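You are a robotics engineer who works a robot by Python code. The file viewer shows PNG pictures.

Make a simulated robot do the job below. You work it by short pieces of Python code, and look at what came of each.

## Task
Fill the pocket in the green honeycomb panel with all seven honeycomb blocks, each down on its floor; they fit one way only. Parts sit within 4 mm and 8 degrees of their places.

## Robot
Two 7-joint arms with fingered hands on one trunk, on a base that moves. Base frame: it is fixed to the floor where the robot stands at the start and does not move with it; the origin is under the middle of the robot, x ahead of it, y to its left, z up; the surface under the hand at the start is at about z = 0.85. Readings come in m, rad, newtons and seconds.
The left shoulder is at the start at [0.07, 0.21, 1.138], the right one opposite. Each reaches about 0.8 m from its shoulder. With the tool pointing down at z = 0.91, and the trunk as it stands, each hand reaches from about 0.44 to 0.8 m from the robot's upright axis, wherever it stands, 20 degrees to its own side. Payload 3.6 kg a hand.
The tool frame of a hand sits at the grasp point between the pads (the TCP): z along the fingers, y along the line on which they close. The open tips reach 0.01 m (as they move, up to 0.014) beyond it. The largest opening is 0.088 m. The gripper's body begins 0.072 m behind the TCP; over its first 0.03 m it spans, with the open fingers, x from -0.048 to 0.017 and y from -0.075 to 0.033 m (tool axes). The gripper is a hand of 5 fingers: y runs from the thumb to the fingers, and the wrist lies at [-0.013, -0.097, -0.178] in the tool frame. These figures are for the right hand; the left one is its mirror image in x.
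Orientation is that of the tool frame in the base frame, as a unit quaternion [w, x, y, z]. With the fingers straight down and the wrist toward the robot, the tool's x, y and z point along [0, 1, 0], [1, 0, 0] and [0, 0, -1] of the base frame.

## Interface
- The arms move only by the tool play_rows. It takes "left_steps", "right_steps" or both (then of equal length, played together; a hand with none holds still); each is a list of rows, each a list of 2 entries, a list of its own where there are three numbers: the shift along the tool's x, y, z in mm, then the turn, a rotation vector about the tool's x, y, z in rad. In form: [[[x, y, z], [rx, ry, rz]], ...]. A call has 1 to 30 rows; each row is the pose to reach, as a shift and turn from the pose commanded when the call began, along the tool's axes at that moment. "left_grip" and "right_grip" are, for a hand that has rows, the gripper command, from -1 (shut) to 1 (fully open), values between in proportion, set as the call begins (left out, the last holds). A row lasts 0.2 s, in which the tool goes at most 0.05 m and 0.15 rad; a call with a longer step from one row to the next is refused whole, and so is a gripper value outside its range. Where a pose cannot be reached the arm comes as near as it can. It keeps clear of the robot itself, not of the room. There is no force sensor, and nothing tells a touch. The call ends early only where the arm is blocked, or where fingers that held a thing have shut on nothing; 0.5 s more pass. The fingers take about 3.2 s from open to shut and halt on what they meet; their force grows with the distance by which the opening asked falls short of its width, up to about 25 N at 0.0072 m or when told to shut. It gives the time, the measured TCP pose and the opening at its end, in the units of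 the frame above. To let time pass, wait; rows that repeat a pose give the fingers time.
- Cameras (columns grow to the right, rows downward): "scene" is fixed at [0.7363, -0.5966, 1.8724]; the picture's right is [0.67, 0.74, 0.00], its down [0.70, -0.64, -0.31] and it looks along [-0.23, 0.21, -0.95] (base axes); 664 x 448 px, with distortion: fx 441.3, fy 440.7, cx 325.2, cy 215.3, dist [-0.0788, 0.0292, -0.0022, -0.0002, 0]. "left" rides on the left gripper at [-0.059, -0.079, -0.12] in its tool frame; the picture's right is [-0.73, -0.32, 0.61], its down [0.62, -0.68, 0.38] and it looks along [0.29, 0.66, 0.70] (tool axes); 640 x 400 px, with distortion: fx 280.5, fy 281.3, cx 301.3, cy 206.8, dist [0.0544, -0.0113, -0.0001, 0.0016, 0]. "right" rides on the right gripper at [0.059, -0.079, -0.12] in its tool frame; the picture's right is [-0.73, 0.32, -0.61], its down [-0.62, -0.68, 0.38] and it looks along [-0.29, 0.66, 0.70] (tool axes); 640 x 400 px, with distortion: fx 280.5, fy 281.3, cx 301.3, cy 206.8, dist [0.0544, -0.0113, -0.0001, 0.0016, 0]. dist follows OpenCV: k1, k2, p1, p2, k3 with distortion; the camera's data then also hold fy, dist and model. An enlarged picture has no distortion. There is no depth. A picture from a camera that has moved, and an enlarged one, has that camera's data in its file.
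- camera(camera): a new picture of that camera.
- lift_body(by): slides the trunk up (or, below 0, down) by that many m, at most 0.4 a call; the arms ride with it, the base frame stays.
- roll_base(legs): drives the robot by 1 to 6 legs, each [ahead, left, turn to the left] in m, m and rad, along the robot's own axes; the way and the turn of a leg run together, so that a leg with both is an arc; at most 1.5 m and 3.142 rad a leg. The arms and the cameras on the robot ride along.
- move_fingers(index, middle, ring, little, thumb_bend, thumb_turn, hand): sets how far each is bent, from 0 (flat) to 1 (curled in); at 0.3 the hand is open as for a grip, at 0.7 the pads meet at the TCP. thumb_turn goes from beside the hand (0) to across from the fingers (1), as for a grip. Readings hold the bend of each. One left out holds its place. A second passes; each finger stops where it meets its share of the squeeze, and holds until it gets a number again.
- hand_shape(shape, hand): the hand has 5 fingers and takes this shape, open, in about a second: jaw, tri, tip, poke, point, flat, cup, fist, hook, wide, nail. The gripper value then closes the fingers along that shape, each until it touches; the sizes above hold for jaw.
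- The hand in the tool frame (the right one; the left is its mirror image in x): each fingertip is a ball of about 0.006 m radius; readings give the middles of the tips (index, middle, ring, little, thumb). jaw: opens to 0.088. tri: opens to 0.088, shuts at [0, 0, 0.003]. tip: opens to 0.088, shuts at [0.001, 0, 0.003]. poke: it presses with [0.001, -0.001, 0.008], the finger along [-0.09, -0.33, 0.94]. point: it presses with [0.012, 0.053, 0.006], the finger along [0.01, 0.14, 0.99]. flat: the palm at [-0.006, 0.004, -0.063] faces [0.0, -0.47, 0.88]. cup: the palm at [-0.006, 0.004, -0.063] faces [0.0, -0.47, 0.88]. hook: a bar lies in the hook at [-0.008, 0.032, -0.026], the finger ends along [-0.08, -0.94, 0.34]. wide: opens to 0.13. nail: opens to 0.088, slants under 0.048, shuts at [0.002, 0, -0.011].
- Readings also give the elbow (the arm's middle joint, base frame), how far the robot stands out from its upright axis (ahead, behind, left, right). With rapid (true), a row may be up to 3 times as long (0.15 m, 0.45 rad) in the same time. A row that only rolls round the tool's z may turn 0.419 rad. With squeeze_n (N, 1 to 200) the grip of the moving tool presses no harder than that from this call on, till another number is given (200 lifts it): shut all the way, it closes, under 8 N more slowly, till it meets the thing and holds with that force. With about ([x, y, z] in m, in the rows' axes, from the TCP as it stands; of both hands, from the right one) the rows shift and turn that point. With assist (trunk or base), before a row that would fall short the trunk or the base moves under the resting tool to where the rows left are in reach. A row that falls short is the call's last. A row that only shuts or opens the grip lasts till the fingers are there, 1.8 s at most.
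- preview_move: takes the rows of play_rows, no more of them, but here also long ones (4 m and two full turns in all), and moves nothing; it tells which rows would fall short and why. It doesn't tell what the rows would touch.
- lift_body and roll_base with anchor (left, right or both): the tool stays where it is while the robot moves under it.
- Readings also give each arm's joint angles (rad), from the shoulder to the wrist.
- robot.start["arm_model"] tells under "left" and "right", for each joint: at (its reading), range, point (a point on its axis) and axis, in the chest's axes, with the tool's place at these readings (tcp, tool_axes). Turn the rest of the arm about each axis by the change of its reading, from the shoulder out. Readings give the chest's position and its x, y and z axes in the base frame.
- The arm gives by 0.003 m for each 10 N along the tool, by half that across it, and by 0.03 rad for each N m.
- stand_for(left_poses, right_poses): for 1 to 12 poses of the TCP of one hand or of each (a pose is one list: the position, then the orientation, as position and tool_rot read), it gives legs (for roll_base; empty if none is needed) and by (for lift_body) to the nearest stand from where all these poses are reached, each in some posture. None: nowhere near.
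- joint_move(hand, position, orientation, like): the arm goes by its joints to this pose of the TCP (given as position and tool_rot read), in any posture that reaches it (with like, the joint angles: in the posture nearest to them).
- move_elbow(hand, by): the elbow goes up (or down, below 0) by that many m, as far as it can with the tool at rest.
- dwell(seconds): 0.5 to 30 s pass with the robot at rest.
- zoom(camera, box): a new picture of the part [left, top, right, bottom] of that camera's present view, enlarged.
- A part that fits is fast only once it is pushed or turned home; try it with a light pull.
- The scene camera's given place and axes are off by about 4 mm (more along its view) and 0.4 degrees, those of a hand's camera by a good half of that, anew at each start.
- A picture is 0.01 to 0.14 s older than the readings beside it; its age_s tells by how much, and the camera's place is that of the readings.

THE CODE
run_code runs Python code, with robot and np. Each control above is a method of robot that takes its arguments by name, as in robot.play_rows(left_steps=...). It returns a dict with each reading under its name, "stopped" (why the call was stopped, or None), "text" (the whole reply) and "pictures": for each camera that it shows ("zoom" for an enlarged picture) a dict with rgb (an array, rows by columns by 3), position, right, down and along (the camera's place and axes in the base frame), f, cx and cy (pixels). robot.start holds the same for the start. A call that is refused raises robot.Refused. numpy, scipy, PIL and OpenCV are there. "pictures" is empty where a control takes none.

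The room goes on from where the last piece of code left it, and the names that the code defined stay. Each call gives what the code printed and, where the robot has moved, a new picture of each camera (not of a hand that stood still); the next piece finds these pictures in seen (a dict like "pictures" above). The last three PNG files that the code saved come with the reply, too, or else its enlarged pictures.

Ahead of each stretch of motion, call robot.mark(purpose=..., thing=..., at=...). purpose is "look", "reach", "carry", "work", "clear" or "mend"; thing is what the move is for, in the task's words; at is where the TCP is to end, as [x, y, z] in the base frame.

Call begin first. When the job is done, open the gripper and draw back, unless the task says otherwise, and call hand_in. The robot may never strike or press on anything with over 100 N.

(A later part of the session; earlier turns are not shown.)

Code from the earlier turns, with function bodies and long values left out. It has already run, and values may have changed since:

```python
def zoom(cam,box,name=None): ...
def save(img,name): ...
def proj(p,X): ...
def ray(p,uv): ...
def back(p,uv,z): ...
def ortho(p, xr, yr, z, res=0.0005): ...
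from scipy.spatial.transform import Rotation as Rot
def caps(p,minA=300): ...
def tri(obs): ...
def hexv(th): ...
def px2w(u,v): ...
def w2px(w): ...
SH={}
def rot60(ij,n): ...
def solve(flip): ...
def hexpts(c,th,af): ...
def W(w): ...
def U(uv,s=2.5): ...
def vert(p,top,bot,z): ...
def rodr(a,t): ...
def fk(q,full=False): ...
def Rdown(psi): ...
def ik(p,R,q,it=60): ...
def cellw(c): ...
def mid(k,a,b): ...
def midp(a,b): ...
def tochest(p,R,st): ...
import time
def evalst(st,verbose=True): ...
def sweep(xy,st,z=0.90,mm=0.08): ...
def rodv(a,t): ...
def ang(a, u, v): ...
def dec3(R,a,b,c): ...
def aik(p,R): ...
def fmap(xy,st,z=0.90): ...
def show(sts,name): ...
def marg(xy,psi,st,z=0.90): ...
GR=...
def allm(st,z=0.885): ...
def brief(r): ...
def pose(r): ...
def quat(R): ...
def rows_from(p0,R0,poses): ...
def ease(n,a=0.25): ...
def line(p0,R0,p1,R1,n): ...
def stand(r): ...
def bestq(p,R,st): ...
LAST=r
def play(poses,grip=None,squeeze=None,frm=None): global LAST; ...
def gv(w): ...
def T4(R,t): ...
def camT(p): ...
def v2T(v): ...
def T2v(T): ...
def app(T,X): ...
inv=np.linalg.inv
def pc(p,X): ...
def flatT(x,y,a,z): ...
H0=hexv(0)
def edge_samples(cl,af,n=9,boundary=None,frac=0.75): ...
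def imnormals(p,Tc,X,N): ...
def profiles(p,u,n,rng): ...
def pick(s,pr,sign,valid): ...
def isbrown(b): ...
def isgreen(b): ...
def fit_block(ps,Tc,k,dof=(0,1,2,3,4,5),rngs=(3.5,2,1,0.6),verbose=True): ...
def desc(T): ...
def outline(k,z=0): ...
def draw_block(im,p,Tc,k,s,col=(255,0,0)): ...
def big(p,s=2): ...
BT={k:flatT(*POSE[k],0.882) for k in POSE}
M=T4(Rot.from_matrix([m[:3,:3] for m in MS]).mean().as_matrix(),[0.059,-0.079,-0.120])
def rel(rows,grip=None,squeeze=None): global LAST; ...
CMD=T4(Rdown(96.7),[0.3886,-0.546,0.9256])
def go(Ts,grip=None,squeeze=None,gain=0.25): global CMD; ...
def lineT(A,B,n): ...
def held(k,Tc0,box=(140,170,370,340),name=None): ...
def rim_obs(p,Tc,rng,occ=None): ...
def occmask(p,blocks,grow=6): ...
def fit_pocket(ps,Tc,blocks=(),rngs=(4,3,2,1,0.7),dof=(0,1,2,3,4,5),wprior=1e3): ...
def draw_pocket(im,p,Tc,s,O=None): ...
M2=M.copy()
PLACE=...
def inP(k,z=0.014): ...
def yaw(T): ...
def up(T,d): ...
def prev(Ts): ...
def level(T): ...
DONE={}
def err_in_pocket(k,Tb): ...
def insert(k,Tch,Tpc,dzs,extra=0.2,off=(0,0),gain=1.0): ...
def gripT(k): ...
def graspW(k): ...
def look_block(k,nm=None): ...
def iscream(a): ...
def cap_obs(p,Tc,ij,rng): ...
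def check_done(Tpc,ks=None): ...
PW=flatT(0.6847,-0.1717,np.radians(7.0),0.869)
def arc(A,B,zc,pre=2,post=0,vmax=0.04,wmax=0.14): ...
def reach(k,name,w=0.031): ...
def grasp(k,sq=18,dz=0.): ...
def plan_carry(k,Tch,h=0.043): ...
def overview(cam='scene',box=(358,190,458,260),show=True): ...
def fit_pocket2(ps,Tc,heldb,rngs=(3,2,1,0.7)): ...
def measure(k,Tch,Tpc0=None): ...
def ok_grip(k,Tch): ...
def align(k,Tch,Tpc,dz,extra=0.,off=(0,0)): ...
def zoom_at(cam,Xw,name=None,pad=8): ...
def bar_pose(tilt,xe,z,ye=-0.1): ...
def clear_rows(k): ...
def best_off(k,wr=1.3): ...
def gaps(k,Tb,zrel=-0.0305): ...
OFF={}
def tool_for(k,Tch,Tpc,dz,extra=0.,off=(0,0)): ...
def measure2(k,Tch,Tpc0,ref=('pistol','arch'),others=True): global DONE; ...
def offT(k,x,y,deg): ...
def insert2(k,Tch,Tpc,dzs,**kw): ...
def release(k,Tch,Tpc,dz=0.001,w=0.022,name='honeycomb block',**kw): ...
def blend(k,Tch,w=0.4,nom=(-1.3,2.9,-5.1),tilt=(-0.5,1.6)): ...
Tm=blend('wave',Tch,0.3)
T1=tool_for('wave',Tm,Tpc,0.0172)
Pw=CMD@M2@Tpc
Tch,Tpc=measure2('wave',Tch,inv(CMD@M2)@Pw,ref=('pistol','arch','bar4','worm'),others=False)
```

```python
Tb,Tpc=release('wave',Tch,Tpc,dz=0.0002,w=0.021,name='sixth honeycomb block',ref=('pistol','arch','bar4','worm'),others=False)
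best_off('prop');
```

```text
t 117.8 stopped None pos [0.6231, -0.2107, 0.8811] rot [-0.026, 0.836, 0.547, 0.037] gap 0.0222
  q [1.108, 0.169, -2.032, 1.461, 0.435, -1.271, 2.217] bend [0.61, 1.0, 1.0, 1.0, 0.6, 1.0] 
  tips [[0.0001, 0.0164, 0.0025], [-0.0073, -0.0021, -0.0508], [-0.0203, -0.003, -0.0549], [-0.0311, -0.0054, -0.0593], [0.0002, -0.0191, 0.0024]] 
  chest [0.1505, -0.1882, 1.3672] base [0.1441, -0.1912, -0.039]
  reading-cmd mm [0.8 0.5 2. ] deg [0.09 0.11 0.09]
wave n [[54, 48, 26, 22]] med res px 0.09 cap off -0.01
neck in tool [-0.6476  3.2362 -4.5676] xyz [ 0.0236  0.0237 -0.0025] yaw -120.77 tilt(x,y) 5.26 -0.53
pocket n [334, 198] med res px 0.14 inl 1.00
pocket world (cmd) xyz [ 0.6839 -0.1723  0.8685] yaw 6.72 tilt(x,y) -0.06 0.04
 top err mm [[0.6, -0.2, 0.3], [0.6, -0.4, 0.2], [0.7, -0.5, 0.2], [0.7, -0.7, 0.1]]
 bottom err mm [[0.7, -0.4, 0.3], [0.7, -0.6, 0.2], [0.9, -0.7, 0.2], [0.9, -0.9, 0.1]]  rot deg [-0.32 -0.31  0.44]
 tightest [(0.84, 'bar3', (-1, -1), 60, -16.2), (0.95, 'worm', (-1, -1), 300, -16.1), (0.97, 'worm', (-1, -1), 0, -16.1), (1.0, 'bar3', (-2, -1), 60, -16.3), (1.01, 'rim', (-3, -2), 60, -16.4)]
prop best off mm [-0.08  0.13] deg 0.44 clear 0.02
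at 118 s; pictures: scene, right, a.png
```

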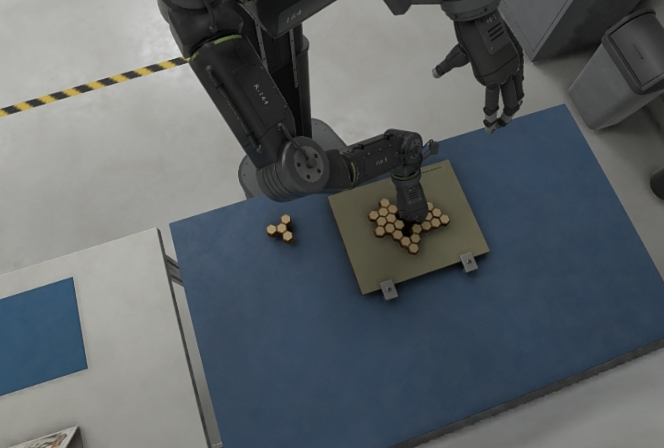

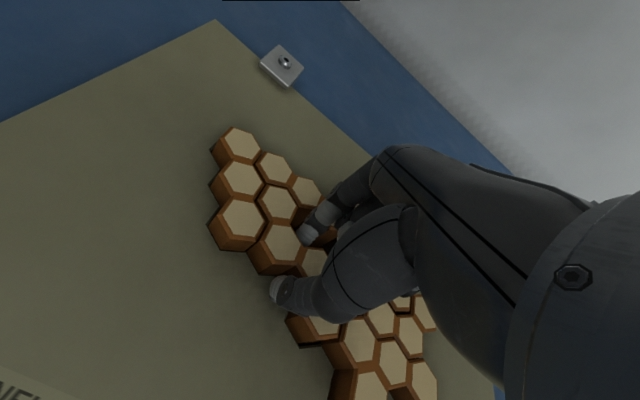

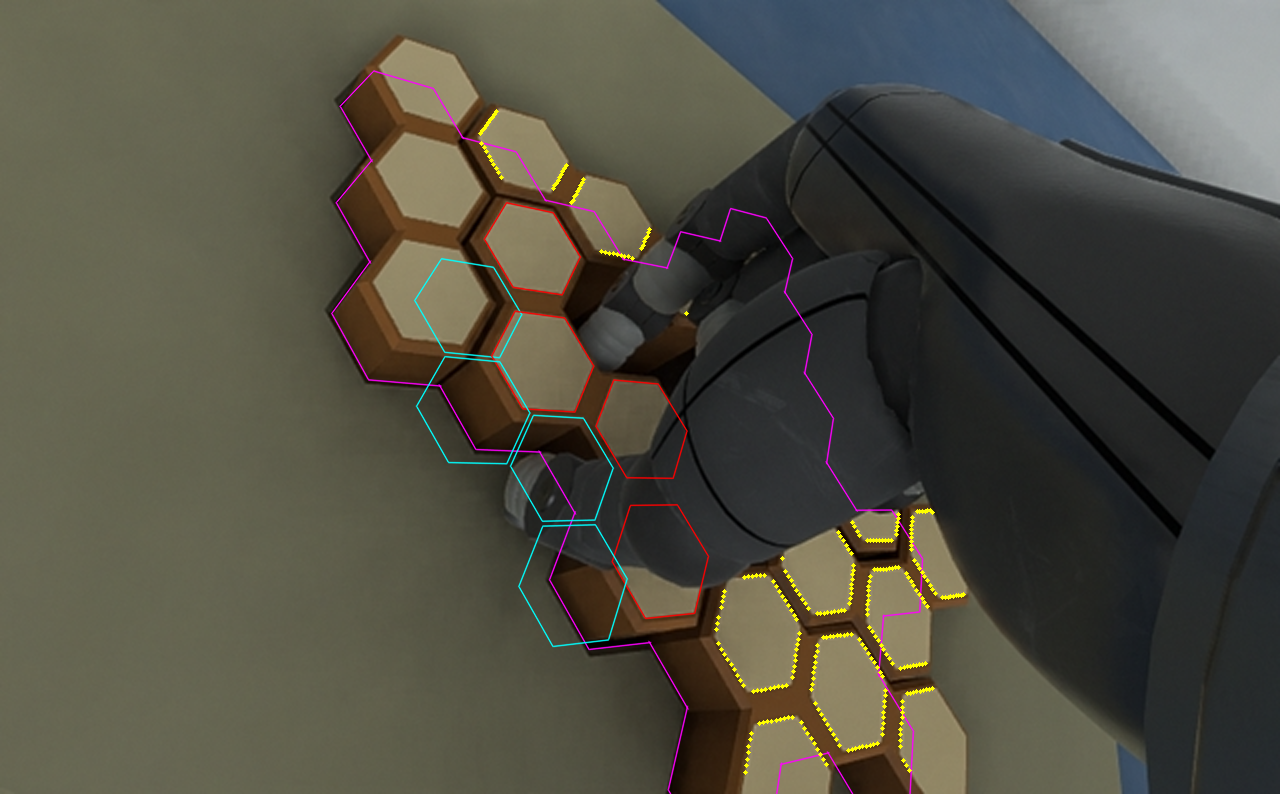

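```python
Pw=CMD@M2@Tpc
d=Pw[:3,:3]@np.array([np.cos(np.radians(147)),np.sin(np.radians(147)),0])*0.0052
T1=CMD.copy(); T1[:3,3]+=d+[0,0,0.0008]
robot.mark(purpose='work',thing='sixth honeycomb block',at=T1[:3,3].tolist())
go(lineT(CMD,T1,3))
Tb,Tpc=measure2('wave',inv(CMD@M2)@Pw@inP('wave'),inv(CMD@M2)@Pw,ref=('pistol','arch','bar4','worm'),others=False); DONE['wave']=inv(Tpc)@Tb
O_=best_off('prop'); gaps('prop',O_@inP('prop'))
```

```text
t 119.0 stopped None pos [0.6189, -0.2093, 0.8809] rot [-0.025, 0.836, 0.547, 0.038] gap 0.0214
  q [1.105, 0.168, -2.032, 1.475, 0.429, -1.286, 2.225] bend [0.6, 0.97, 0.99, 1.0, 0.6, 1.0] 
  tips [[0.0001, 0.0164, 0.0025], [-0.0066, -0.0032, -0.0451], [-0.0209, -0.0047, -0.0506], [-0.0311, -0.0062, -0.0566], [0.0004, -0.0182, 0.0029]] 
  chest [0.1507, -0.1881, 1.3672] base [0.1441, -0.1912, -0.039]
  reading-cmd mm [ 1.2 -0.4  1. ] deg [ 0.06 -0.04  0.08]
wave n [[54, 48, 27, 18]] med res px 0.11 cap off 0.00
neck in tool [-0.9665  6.3886 -3.9225] xyz [ 0.0231  0.027  -0.0019] yaw -120.45 tilt(x,y) 5.20 -0.50
pocket n [336, 196] med res px 0.17 inl 1.00
pocket world (cmd) xyz [ 0.6837 -0.1724  0.8686] yaw 6.74 tilt(x,y) -0.00 -0.01
 top err mm [[-0.9, 0.7, 0.3], [-0.9, 0.7, 0.2], [-0.9, 0.7, 0.2], [-0.9, 0.6, 0.0]]
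 bottom err mm [[-0.7, 0.6, 0.3], [-0.7, 0.5, 0.2], [-0.7, 0.5, 0.2], [-0.7, 0.5, 0.0]]  rot deg [-0.31 -0.37  0.09]
 tightest [(-0.09, 'rim', (-2, -1), 120, -16.4), (-0.06, 'rim', (-2, -2), 120, -16.4), (-0.02, 'rim', (-3, -2), 120, -16.5), (0.01, 'rim', (-2, -1), 180, -16.5), (0.04, 'rim', (-3, -2), 180, -16.6)]
prop best off mm [-0.83  0.61] deg -0.13 clear 0.96
 tightest [(0.96, 'arch', (-2, -3), 300, -16.5), (0.96, 'pistol', (-2, -3), 180, -16.5), (0.96, 'wave', (-2, -3), 60, -16.5), (0.96, 'worm', (0, -4), 60, -16.5), (0.99, 'wave', (-2, -3), 120, -16.5)]
at 119 s; pictures: scene, right, a.png
```

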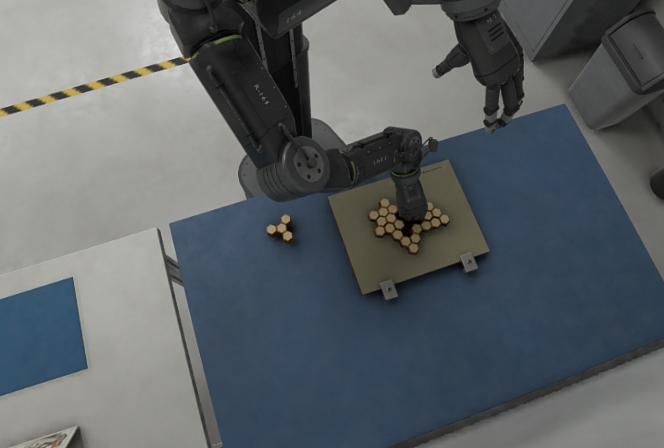

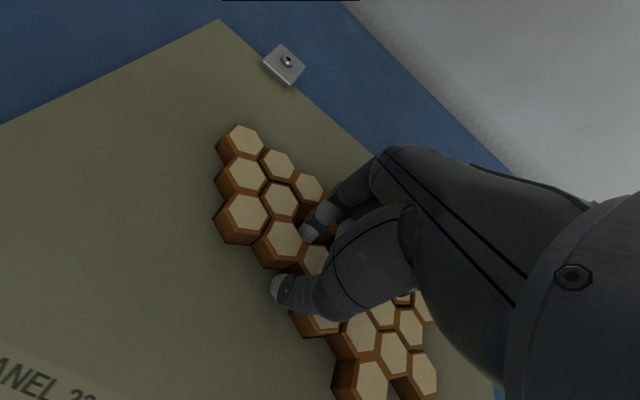

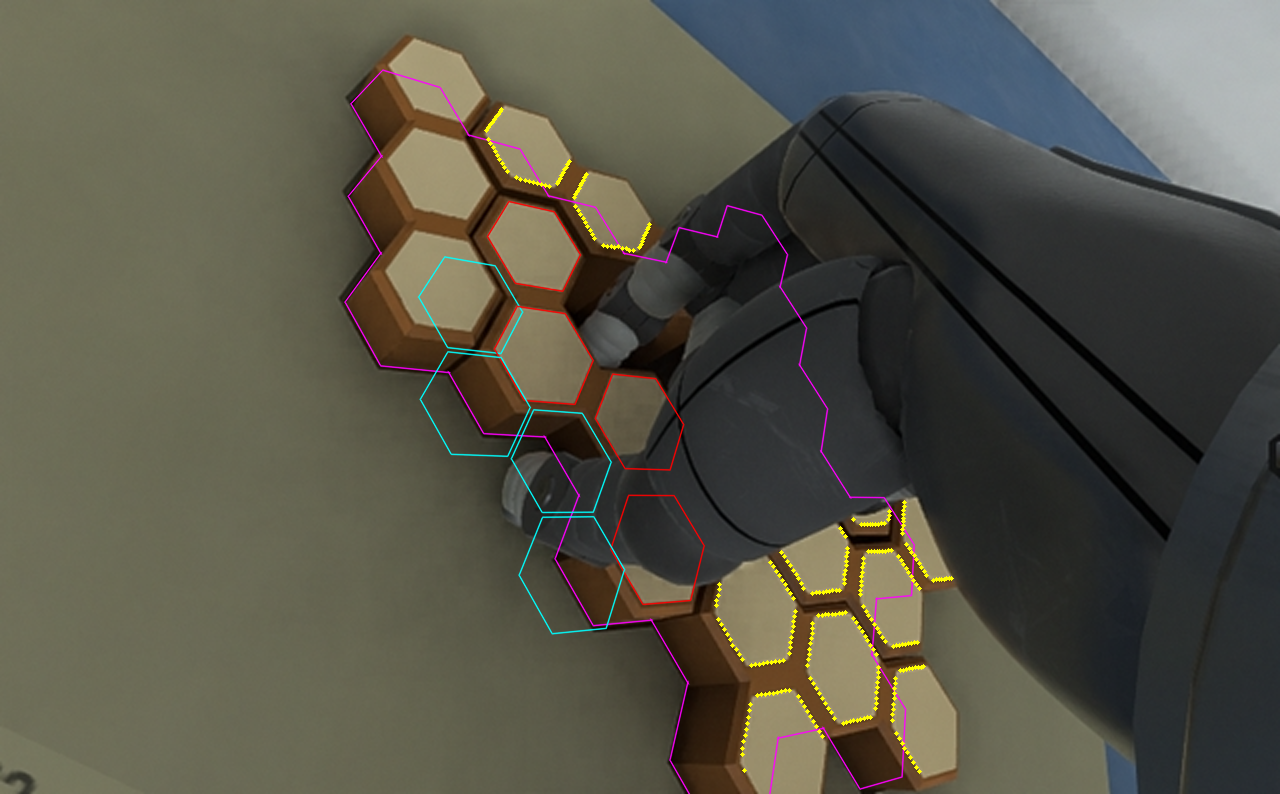

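```python
ST=stand(LAST); m2=min(marg(mid('prop',0,2),-34,ST,z) for z in (0.877,0.935)); print('margin at -34',m2)
if m2>0.25:
    GR['prop']=((0,2),-34.1,((-1,-3),(0,-4)),36); PLACE['prop']=(3,(-1,-3))
Tp=PW@inP('prop')@inv(M2@inv(M)@gripT('prop')); print(yaw(graspW('prop')),yaw(Tp)); assert abs(yaw(Tp)-37)<3
A=CMD@v2T(np.array([0,0.003,-0.001,0,0,0]))
BT['prop'][2,3]=0.8806
path=[A]+arc(A,graspW('prop'),0.925,pre=2,post=3)
if prev(path):
    robot.mark(purpose='reach',thing='seventh honeycomb block',at=graspW('prop')[:3,3].tolist())
    go(path,grip=gv(0.029)); look_block('prop')
    for k in DONE: DONE[k]=inP(k)
    overview('scene'); OFF['prop']=best_off('prop')
```

```text
margin at -34 0.20171415448332253
85.92599450714732 36.999999999999986
every row is in reach
t 124.9 stopped None pos [0.4578, -0.4745, 0.8782] rot [-0.003, 0.036, 0.999, 0.001] gap 0.0293
  q [0.438, 1.185, -1.239, 1.714, 1.857, -0.675, -1.511] bend [0.56, 0.93, 0.95, 0.96, 0.57, 1.0] 
  tips [[0.0005, 0.0211, 0.0028], [-0.0072, -0.0032, -0.0403], [-0.0206, -0.0056, -0.0457], [-0.0309, -0.007, -0.0521], [-0.0003, -0.0215, 0.0026]] 
  chest [0.1499, -0.1912, 1.368] base [0.1441, -0.1912, -0.039]
  reading-cmd mm [0.4 1.2 0.9] deg [ 0.13  0.34 -0.05]
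prop n [[48, 36, 54, 25]] med res px 0.09 cap off 0.01
world xyz [ 0.4452 -0.4742  0.8803] yaw 116.06 tilt(x,y) -0.09 0.09 | prior xyz [ 0.4455 -0.4742  0.8806] yaw 115.93 tilt(x,y) 0.00 0.00
to grasp (tool) [ 0.3  0.1  0.3  0.   0.  -0.1]
   scene pistol 216 [[-0.7, -0.5], [-0.7, -0.5], [-0.7, -0.5], [-0.7, -0.5]]
   scene arch 216 [[-1.3, 0.3], [-1.3, -0.0], [-1.0, -0.2], [-0.7, -0.0]]
   scene bar4 216 [[0.1, -0.7], [0.1, -0.6], [0.1, -0.4], [0.1, -0.3]]
   scene bar3 162 [[-0.4, 0.6], [-0.4, 0.3], [-0.4, 0.1]]
   scene worm 216 [[0.7, -0.5], [0.7, -0.5], [0.7, -0.5], [0.7, -0.4]]
   scene wave 216 [[-0.5, 0.7], [-0.5, 0.7], [-0.5, 0.7], [-0.5, 0.7]]
prop best off mm [-0.68  0.56] deg -0.29 clear 0.87
at 125 s; pictures: scene, right, a.png, scene.png
```

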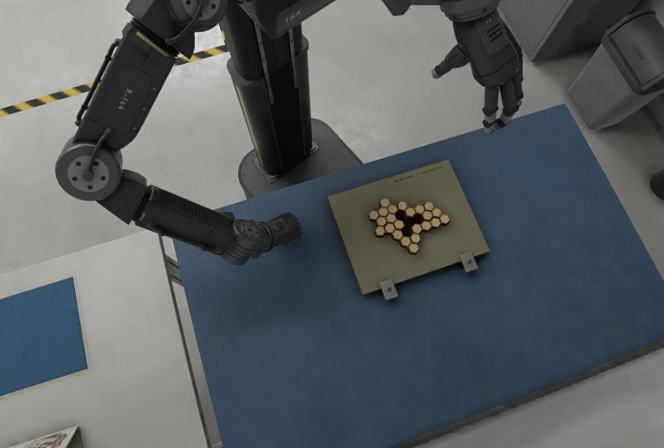

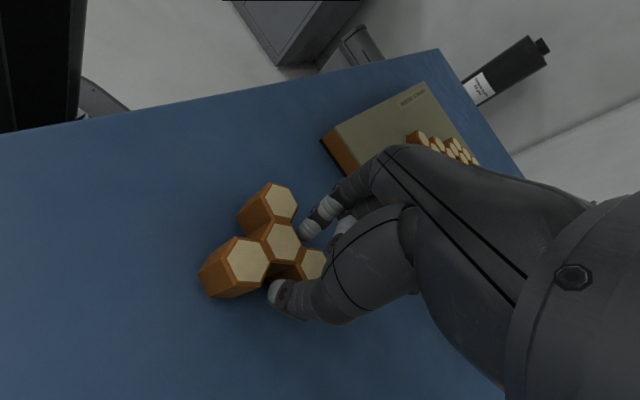

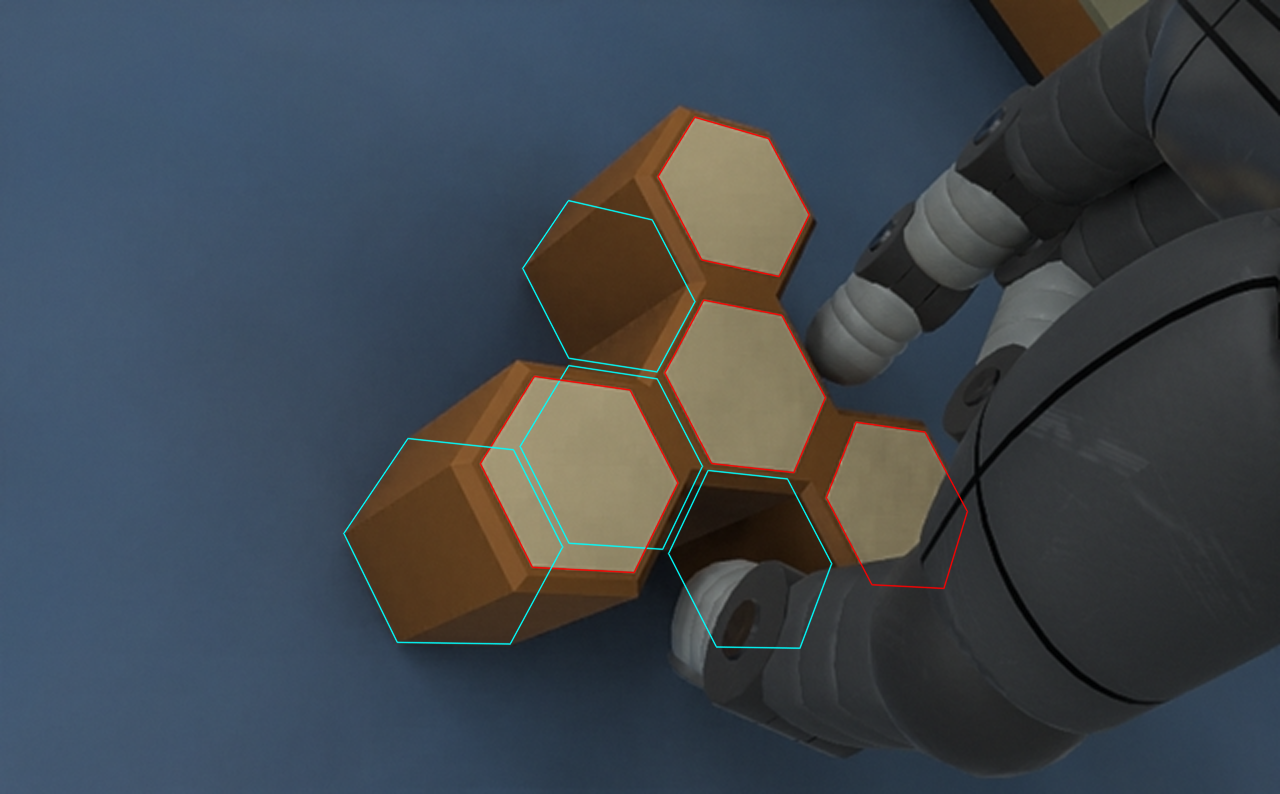

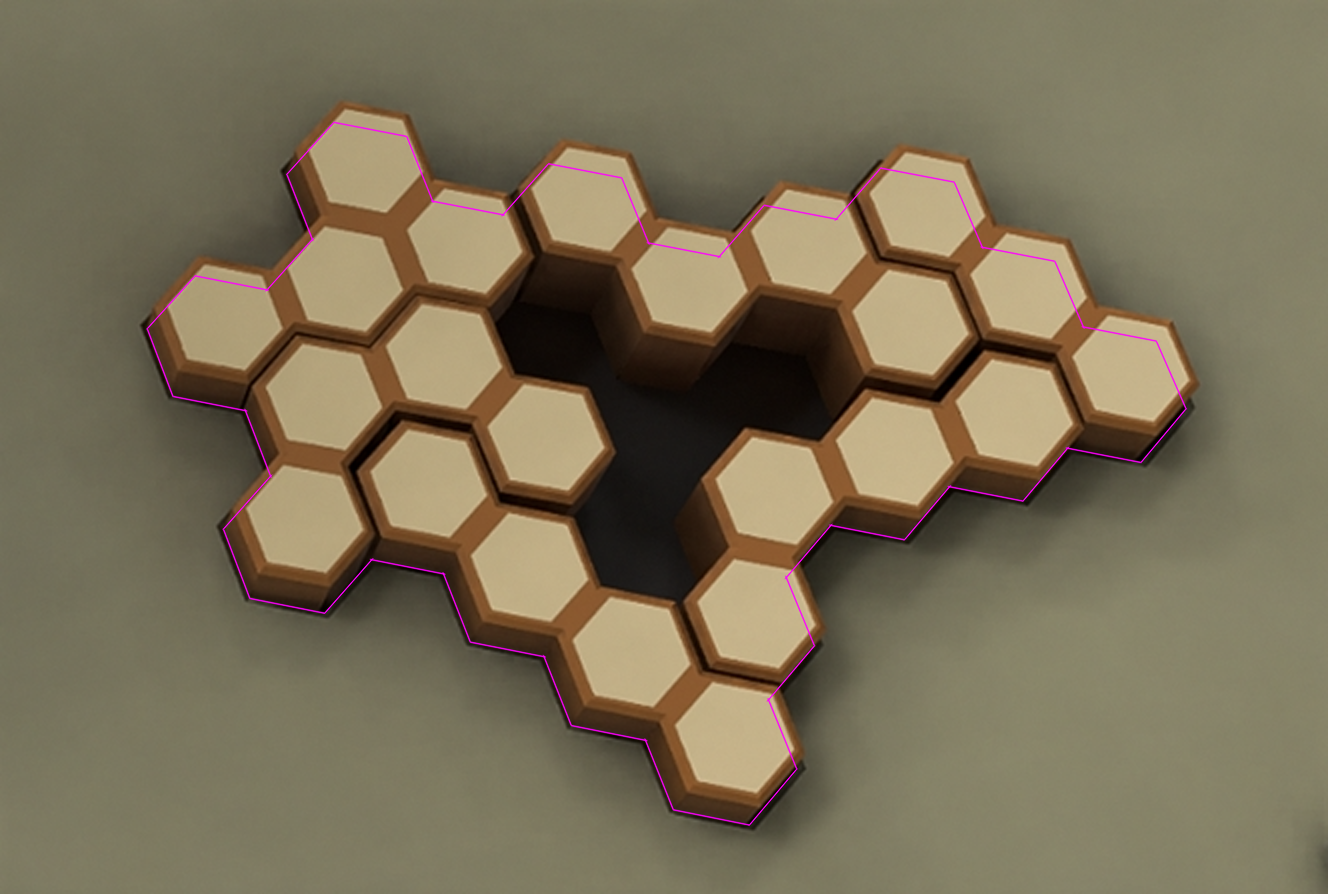

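```python
held.__defaults__=((130,165,380,325),None)
go([CMD],grip=-1,squeeze=16)
p,Tch=held('prop',inv(CMD@M2)@BT['prop']); im=big(p); draw_block(im,p,Tch,'prop',2); save(im,'a.png')
PW=flatT(0.6846,-0.1716,np.radians(6.95),0.8688)
Tp=PW@OFF['prop']@inP('prop')@inv(M2@Tch); path=arc(CMD,up(Tp,0.044),0.935,pre=3); print(ok_grip('prop',Tch)); prev(path+[Tp])
```

```text
t 126.5 stopped None pos [0.4579, -0.4744, 0.8783] rot [-0.003, 0.036, 0.999, 0.001] gap 0.0101
  q [0.438, 1.187, -1.239, 1.714, 1.855, -0.675, -1.51] bend [0.65, 0.97, 0.98, 0.99, 0.65, 1.0] 
  tips [[0.0015, 0.0109, 0.0041], [-0.0059, -0.0031, -0.045], [-0.0211, -0.0074, -0.0494], [-0.0304, -0.0073, -0.055], [-0.0006, -0.0127, 0.0018]] 
  chest [0.1499, -0.1912, 1.368] base [0.1441, -0.1912, -0.039]
  reading-cmd mm [0.5 1.3 1. ] deg [ 0.13  0.34 -0.05]
prop n [[45, 38, 54, 18]] med res px 0.12 cap off 0.00
neck in tool [-0.7358  3.1969 -4.4321] xyz [ 0.0113  0.0027 -0.0044] yaw 57.80 tilt(x,y) 0.32 0.78
True
every row is in reach
at 126 s; pictures: scene, right, a.png
```

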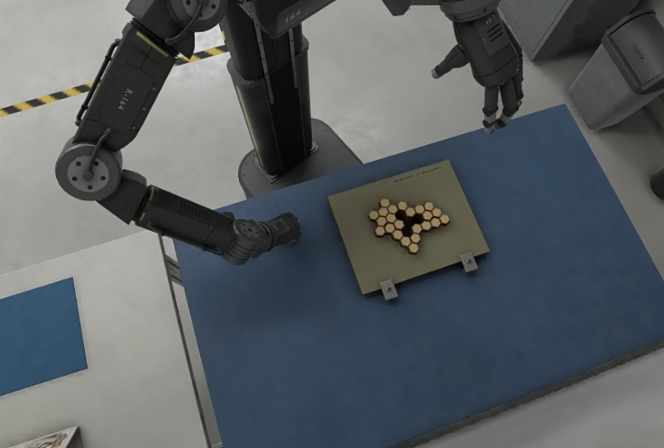

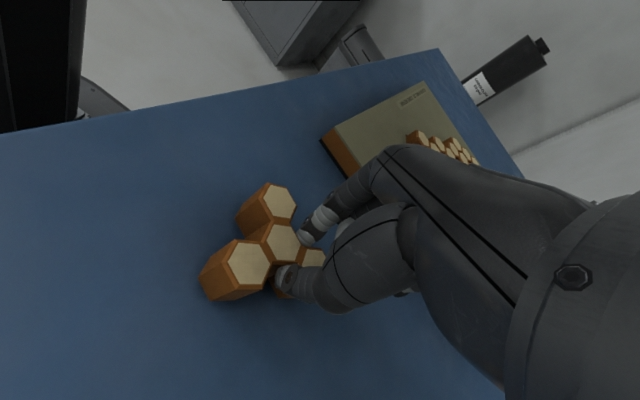

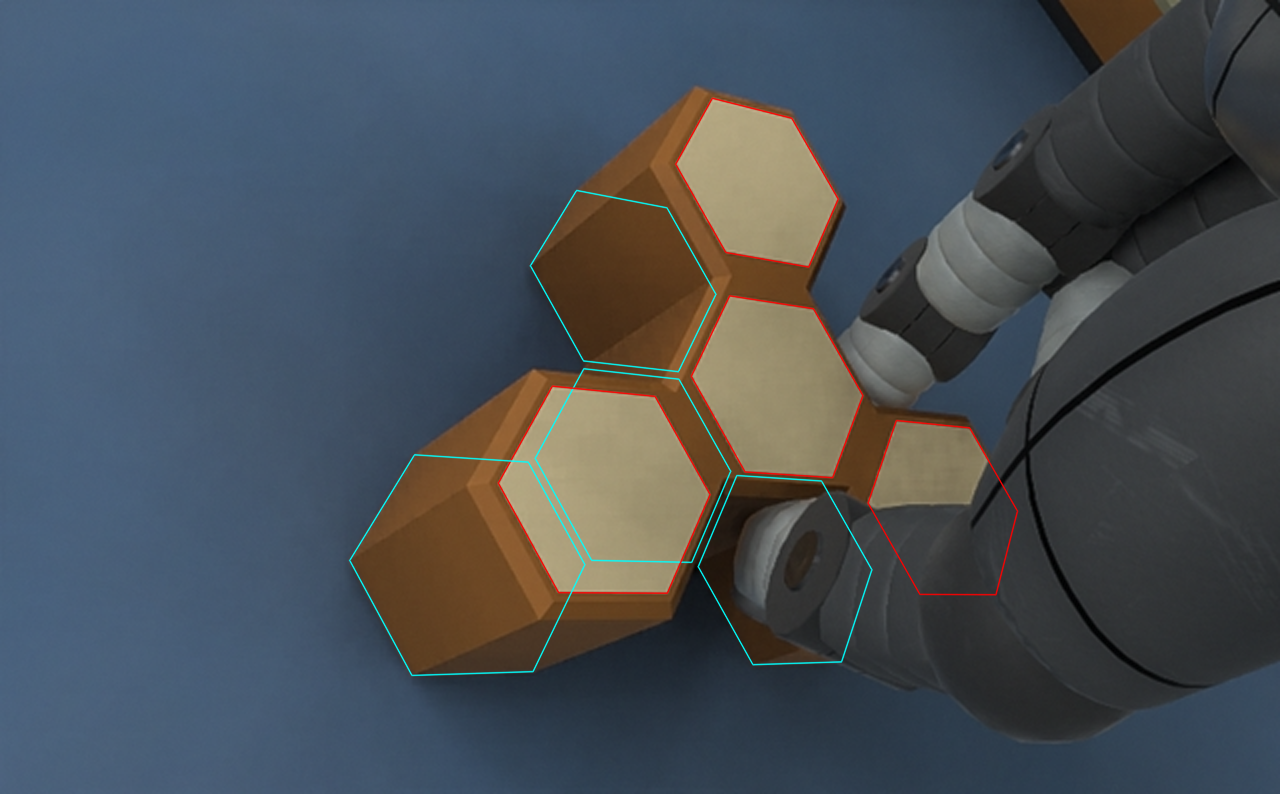

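```python
robot.mark(purpose='carry',thing='seventh honeycomb block',at=Tp[:3,3].tolist())
go(path); time.sleep(0.3)
Tch,Tpc=measure('prop',Tch); gaps('prop',inv(Tpc)@Tch)
```

```text
t 129.5 stopped None pos [0.6382, -0.2506, 0.928] rot [-0.001, 0.466, 0.885, 0.009] gap 0.0084
  q [0.565, 0.499, -1.07, 1.653, 0.503, -0.904, 0.38] bend [0.65, 1.0, 1.0, 1.0, 0.65, 1.0] 
  tips [[0.0002, 0.0099, 0.0034], [-0.0071, -0.0024, -0.0501], [-0.0211, -0.0033, -0.0544], [-0.0308, -0.0051, -0.059], [0.0011, -0.0107, 0.0017]] 
  chest [0.1506, -0.1894, 1.3687] base [0.1441, -0.1912, -0.039]
  reading-cmd mm [-0.7 -0.3  4.6] deg [0.26 0.08 0.01]
prop n [[45, 37, 54, 18]] med res px 0.10 cap off 0.00
neck in tool [-0.5844  3.6613 -4.3754] xyz [ 0.0114  0.0038 -0.0038] yaw 60.58 tilt(x,y) 2.95 1.65
pocket n [738, 428] med res px 0.10 inl 1.00
pocket world (cmd) xyz [ 0.6863 -0.1713  0.8666] yaw 6.83 tilt(x,y) 0.01 0.13
 top err mm [[-1.4, 0.8, 45.5], [-0.4, 0.2, 44.7], [-1.4, 2.1, 45.2], [-2.5, 0.3, 46.5]]
 bottom err mm [[-1.1, -0.6, 45.5], [-0.1, -1.3, 44.7], [-1.1, 0.6, 45.2], [-2.2, -1.2, 46.6]]  rot deg [-2.6  -0.54 -2.93]
 tightest [(-1.03, 'bar4', (0, -4), 240, 30.7), (-0.34, 'arch', (0, -4), 180, 30.2), (-0.08, 'arch', (-1, -3), 240, 29.6), (0.28, 'pistol', (-2, -3), 180, 28.9), (0.39, 'wave', (-2, -3), 120, 28.3)]
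at 129 s; pictures: scene, right, a.png
```

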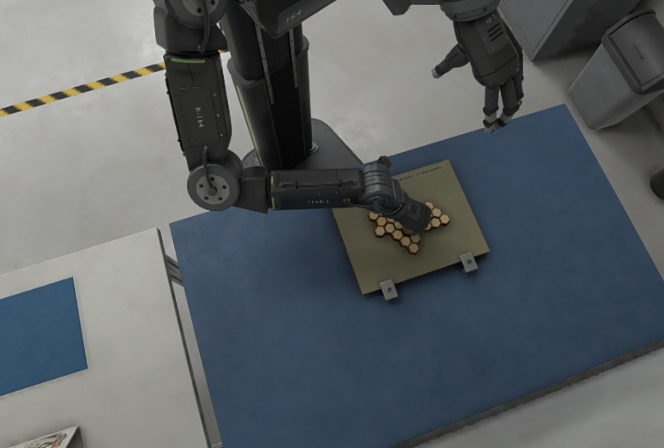

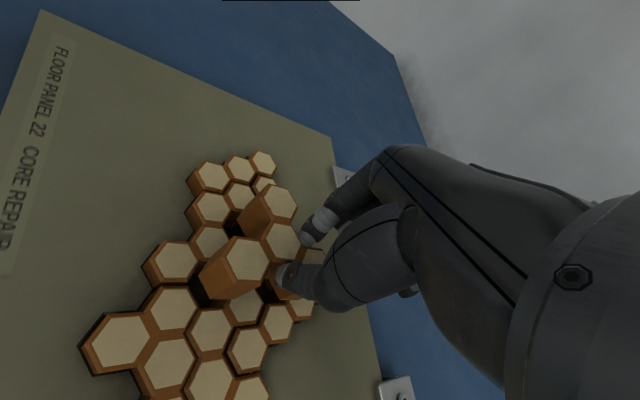

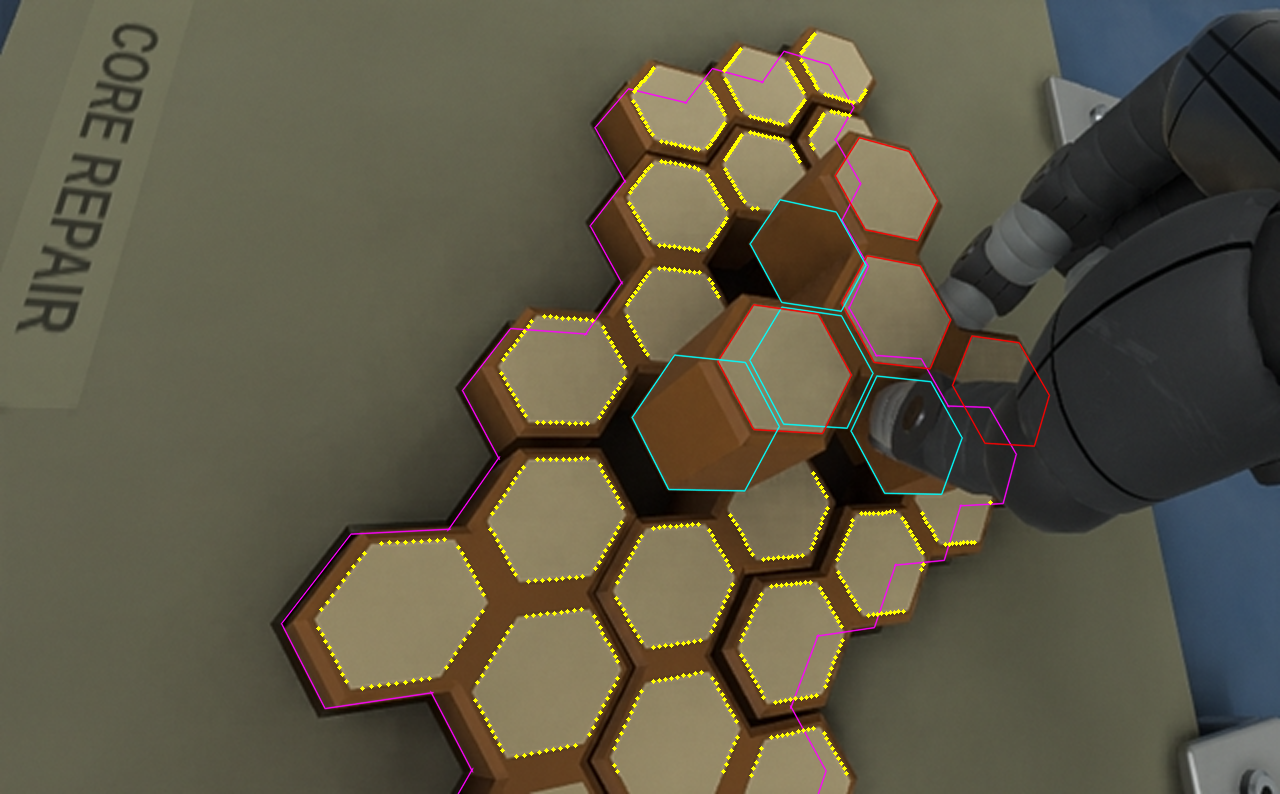

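```python
Pw=CMD@M2@Tpc; Pe=Pw.copy(); Pe[:3,3]+=[-0.0007,0,0.0008]
T1=tool_for('prop',Tch,inv(CMD@M2)@Pe,0.0328)
go(lineT(CMD,T1,3)); time.sleep(0.3); Tch,Tpc=measure('prop',Tch,inv(CMD@M2)@Pe); gaps('prop',inv(Tpc)@Tch)
```

```text
t 130.6 stopped None pos [0.6396, -0.2496, 0.9133] rot [-0.018, 0.445, 0.895, 0.026] gap 0.0091
  q [0.569, 0.503, -1.086, 1.585, 0.602, -0.805, 0.291] bend [0.64, 1.0, 1.0, 1.0, 0.65, 1.0] 
  tips [[0.0013, 0.0111, 0.0041], [-0.0071, -0.0024, -0.0501], [-0.0213, -0.0032, -0.0551], [-0.0308, -0.0051, -0.059], [0.0013, -0.0116, 0.0011]] 
  chest [0.1507, -0.1892, 1.3687] base [0.1441, -0.1912, -0.039]
  reading-cmd mm [0.3 0.5 2.4] deg [0.36 0.04 0.05]
prop n [[46, 38, 54, 18]] med res px 0.10 cap off -0.00
neck in tool [-0.2315  3.4674 -4.0903] xyz [ 0.0117  0.0031 -0.0034] yaw 58.42 tilt(x,y) 3.23 1.58
pocket n [709, 405] med res px 0.11 inl 1.00
pocket world (cmd) xyz [ 0.6852 -0.1715  0.8683] yaw 6.92 tilt(x,y) 0.10 0.10
 top err mm [[-1.2, 0.8, 31.5], [-1.8, 1.2, 31.5], [-1.2, 0.1, 31.4], [-0.6, 1.2, 31.7]]
 bottom err mm [[-1.0, 0.7, 31.5], [-1.7, 1.1, 31.5], [-1.0, -0.0, 31.4], [-0.4, 1.1, 31.7]]  rot deg [-0.24 -0.27  1.79]
 tightest [(-0.41, 'wave', (-1, -2), 180, 14.9), (-0.12, 'wave', (-1, -2), 120, 14.9), (0.0, 'worm', (0, -4), 60, 15.2), (0.46, 'arch', (-2, -3), 300, 15.0), (0.49, 'pistol', (-2, -3), 180, 14.8)]
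at 131 s; pictures: scene, right, a.png
```

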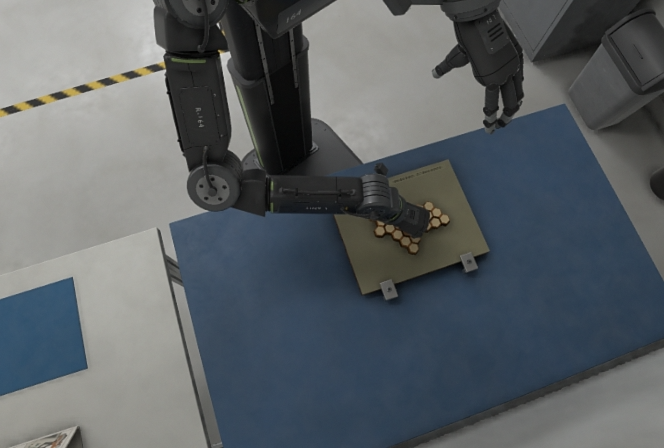

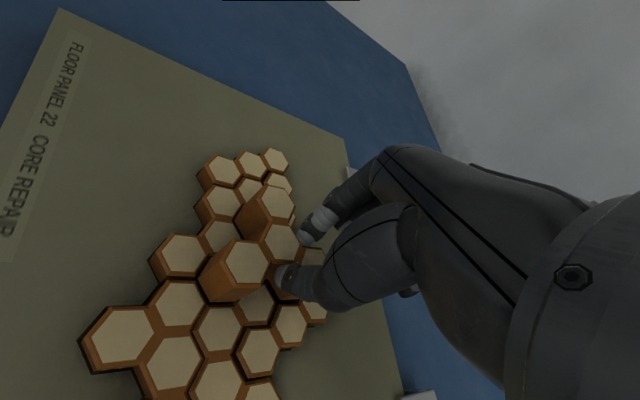

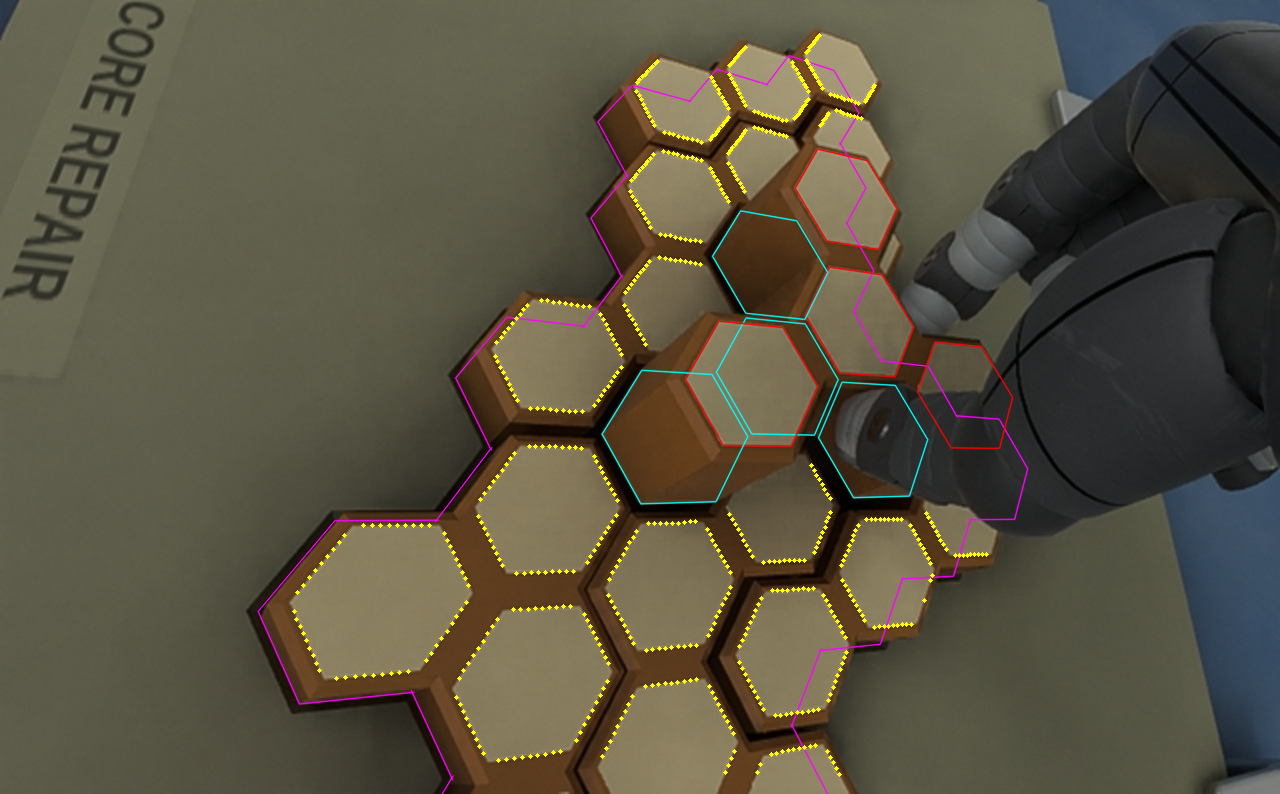

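```python
cen=np.array([-1,-3])@H0
OFF['prop']=flatT(cen[0]-0.00085,cen[1]+0.0006,np.radians(0.5),0)@flatT(*(-cen),0,0)
Pw=CMD@M2@Tpc
go([tool_for('prop',Tch,Tpc,d) for d in (0.031,0.0295,0.0275,0.025,0.022)]); time.sleep(0.3)
Tch,Tpc=measure('prop',Tch,inv(CMD@M2)@Pw); gaps('prop',inv(Tpc)@Tch)
```

```text
t 132.0 stopped None pos [0.6412, -0.2508, 0.9037] rot [-0.019, 0.458, 0.888, 0.025] gap 0.0091
  q [0.553, 0.489, -1.079, 1.553, 0.576, -0.787, 0.307] bend [0.64, 1.0, 1.0, 1.0, 0.65, 1.0] 
  tips [[0.0013, 0.0111, 0.0041], [-0.0071, -0.0024, -0.0501], [-0.0213, -0.0032, -0.0551], [-0.0308, -0.0051, -0.059], [0.0013, -0.0116, 0.0011]] 
  chest [0.1507, -0.1893, 1.3687] base [0.1441, -0.1912, -0.039]
  reading-cmd mm [ 1.7 -0.3  2.4] deg [ 0.1  -0.06 -0.35]
prop n [[45, 48, 54, 18]] med res px 0.08 cap off 0.00
neck in tool [-0.2588  3.4857 -4.09  ] xyz [ 0.0117  0.0031 -0.0035] yaw 58.44 tilt(x,y) 2.85 1.63
pocket n [680, 354] med res px 0.16 inl 0.97
pocket world (cmd) xyz [ 0.6835 -0.1705  0.8687] yaw 7.10 tilt(x,y) 0.31 0.04
 top err mm [[0.4, -0.4, 21.6], [0.3, -0.3, 21.7], [0.4, -0.5, 21.6], [0.5, -0.3, 21.5]]
 bottom err mm [[0.4, -0.3, 21.6], [0.3, -0.2, 21.7], [0.4, -0.4, 21.6], [0.5, -0.2, 21.5]]  rot deg [0.23 0.02 0.3 ]
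 tightest [(-0.54, 'arch', (-2, -3), 300, 5.1), (0.86, 'worm', (0, -4), 60, 5.0), (1.04, 'bar4', (0, -4), 300, 4.9), (1.17, 'worm', (0, -4), 0, 5.0), (1.27, 'arch', (-1, -3), 240, 5.0)]
at 132 s; pictures: scene, right, a.png
```

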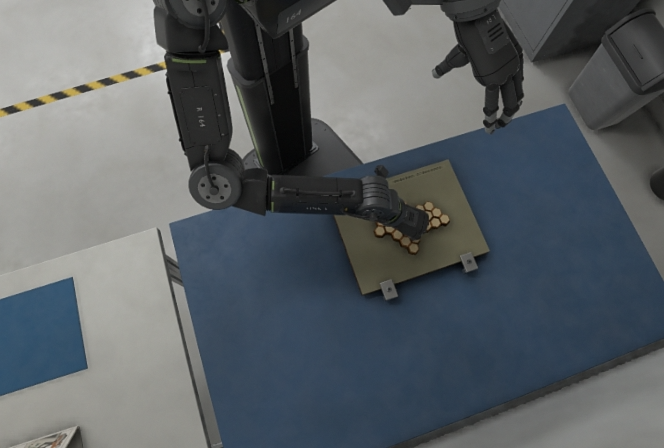

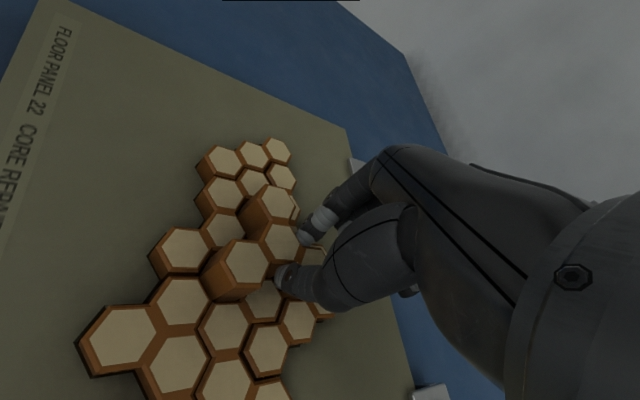

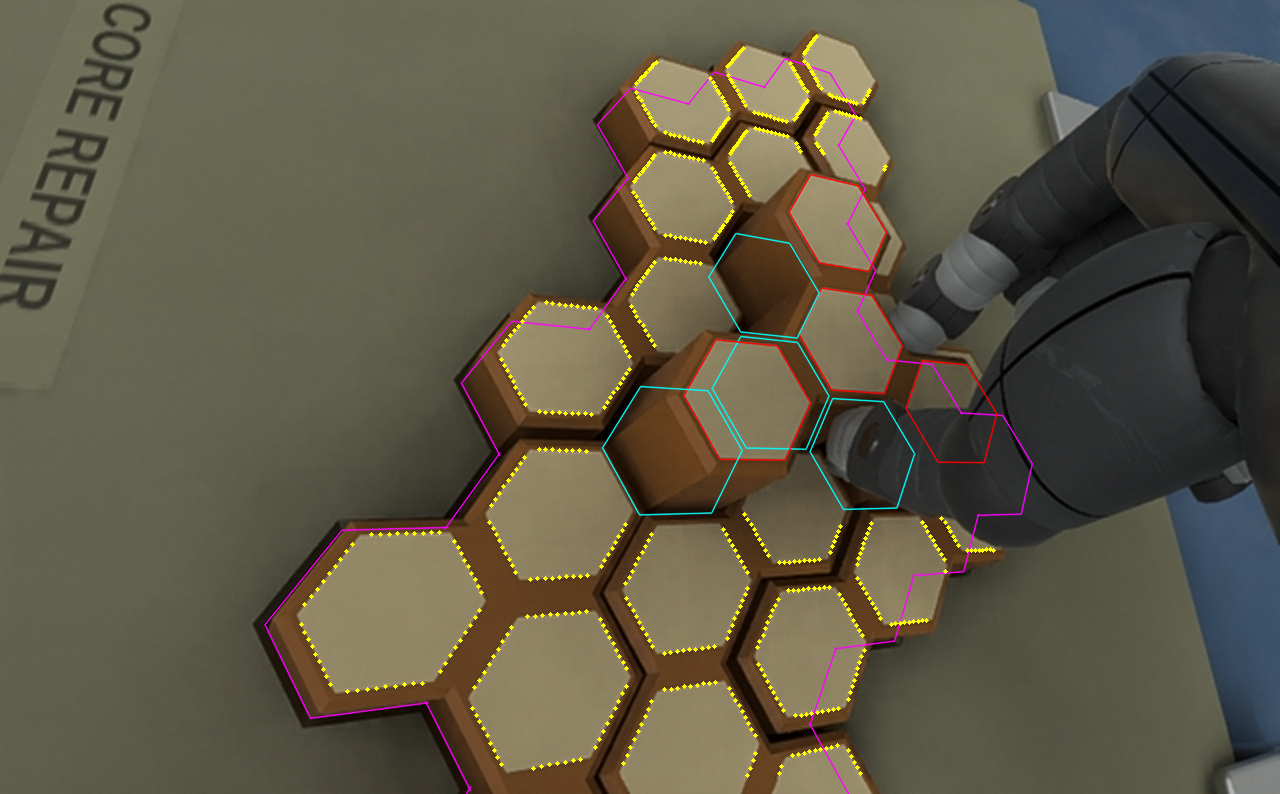

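```python
OFF['prop']=flatT(cen[0]+0.0001,cen[1]-0.0001,np.radians(0.2),0)@flatT(*(-cen),0,0)
Pw=CMD@M2@Tpc
go(lineT(CMD,tool_for('prop',Tch,Tpc,0.0118),3)); time.sleep(0.3)
Tch,Tpc=measure2('prop',Tch,inv(CMD@M2)@Pw,ref=('pistol','wave','bar3','worm','bar4'),others=False)
```

```text
t 133.1 stopped None pos [0.6405, -0.2505, 0.8954] rot [-0.019, 0.458, 0.888, 0.025] gap 0.0098
  q [0.548, 0.475, -1.082, 1.524, 0.571, -0.766, 0.3] bend [0.65, 1.0, 1.0, 1.0, 0.65, 1.0] 
  tips [[-0.0003, 0.0113, 0.004], [-0.0071, -0.0024, -0.0501], [-0.0213, -0.0032, -0.0551], [-0.0308, -0.0051, -0.059], [0.0011, -0.0113, 0.0016]] 
  chest [0.1494, -0.1906, 1.3683] base [0.1441, -0.1912, -0.039]
  reading-cmd mm [ 1.4 -0.3  3.8] deg [ 0.32 -0.01 -0.26]
prop n [[45, 42, 54, 18]] med res px 0.08 cap off 0.00
neck in tool [-0.3764  3.536  -4.301 ] xyz [ 0.0116  0.0036 -0.0035] yaw 60.68 tilt(x,y) 4.03 2.04
pocket n [546, 282] med res px 0.31 inl 0.91
pocket world (cmd) xyz [ 0.6837 -0.1717  0.8669] yaw 6.95 tilt(x,y) 0.77 -0.11
 top err mm [[0.5, 1.2, 13.3], [1.2, 0.8, 12.9], [0.5, 2.0, 13.0], [-0.2, 0.8, 14.0]]
 bottom err mm [[0.8, 0.4, 13.3], [1.5, -0.0, 13.0], [0.9, 1.2, 13.0], [0.2, 0.0, 14.0]]  rot deg [-1.43 -0.67 -1.86]
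 tightest [(-0.29, 'wave', (-2, -3), 60, -3.8), (-0.02, 'worm', (-1, -2), 0, -3.6), (0.38, 'arch', (-2, -3), 300, -3.2), (0.41, 'wave', (-1, -2), 60, -3.9), (0.64, 'worm', (0, -4), 60, -2.9)]
at 133 s; pictures: scene, right, a.png
```

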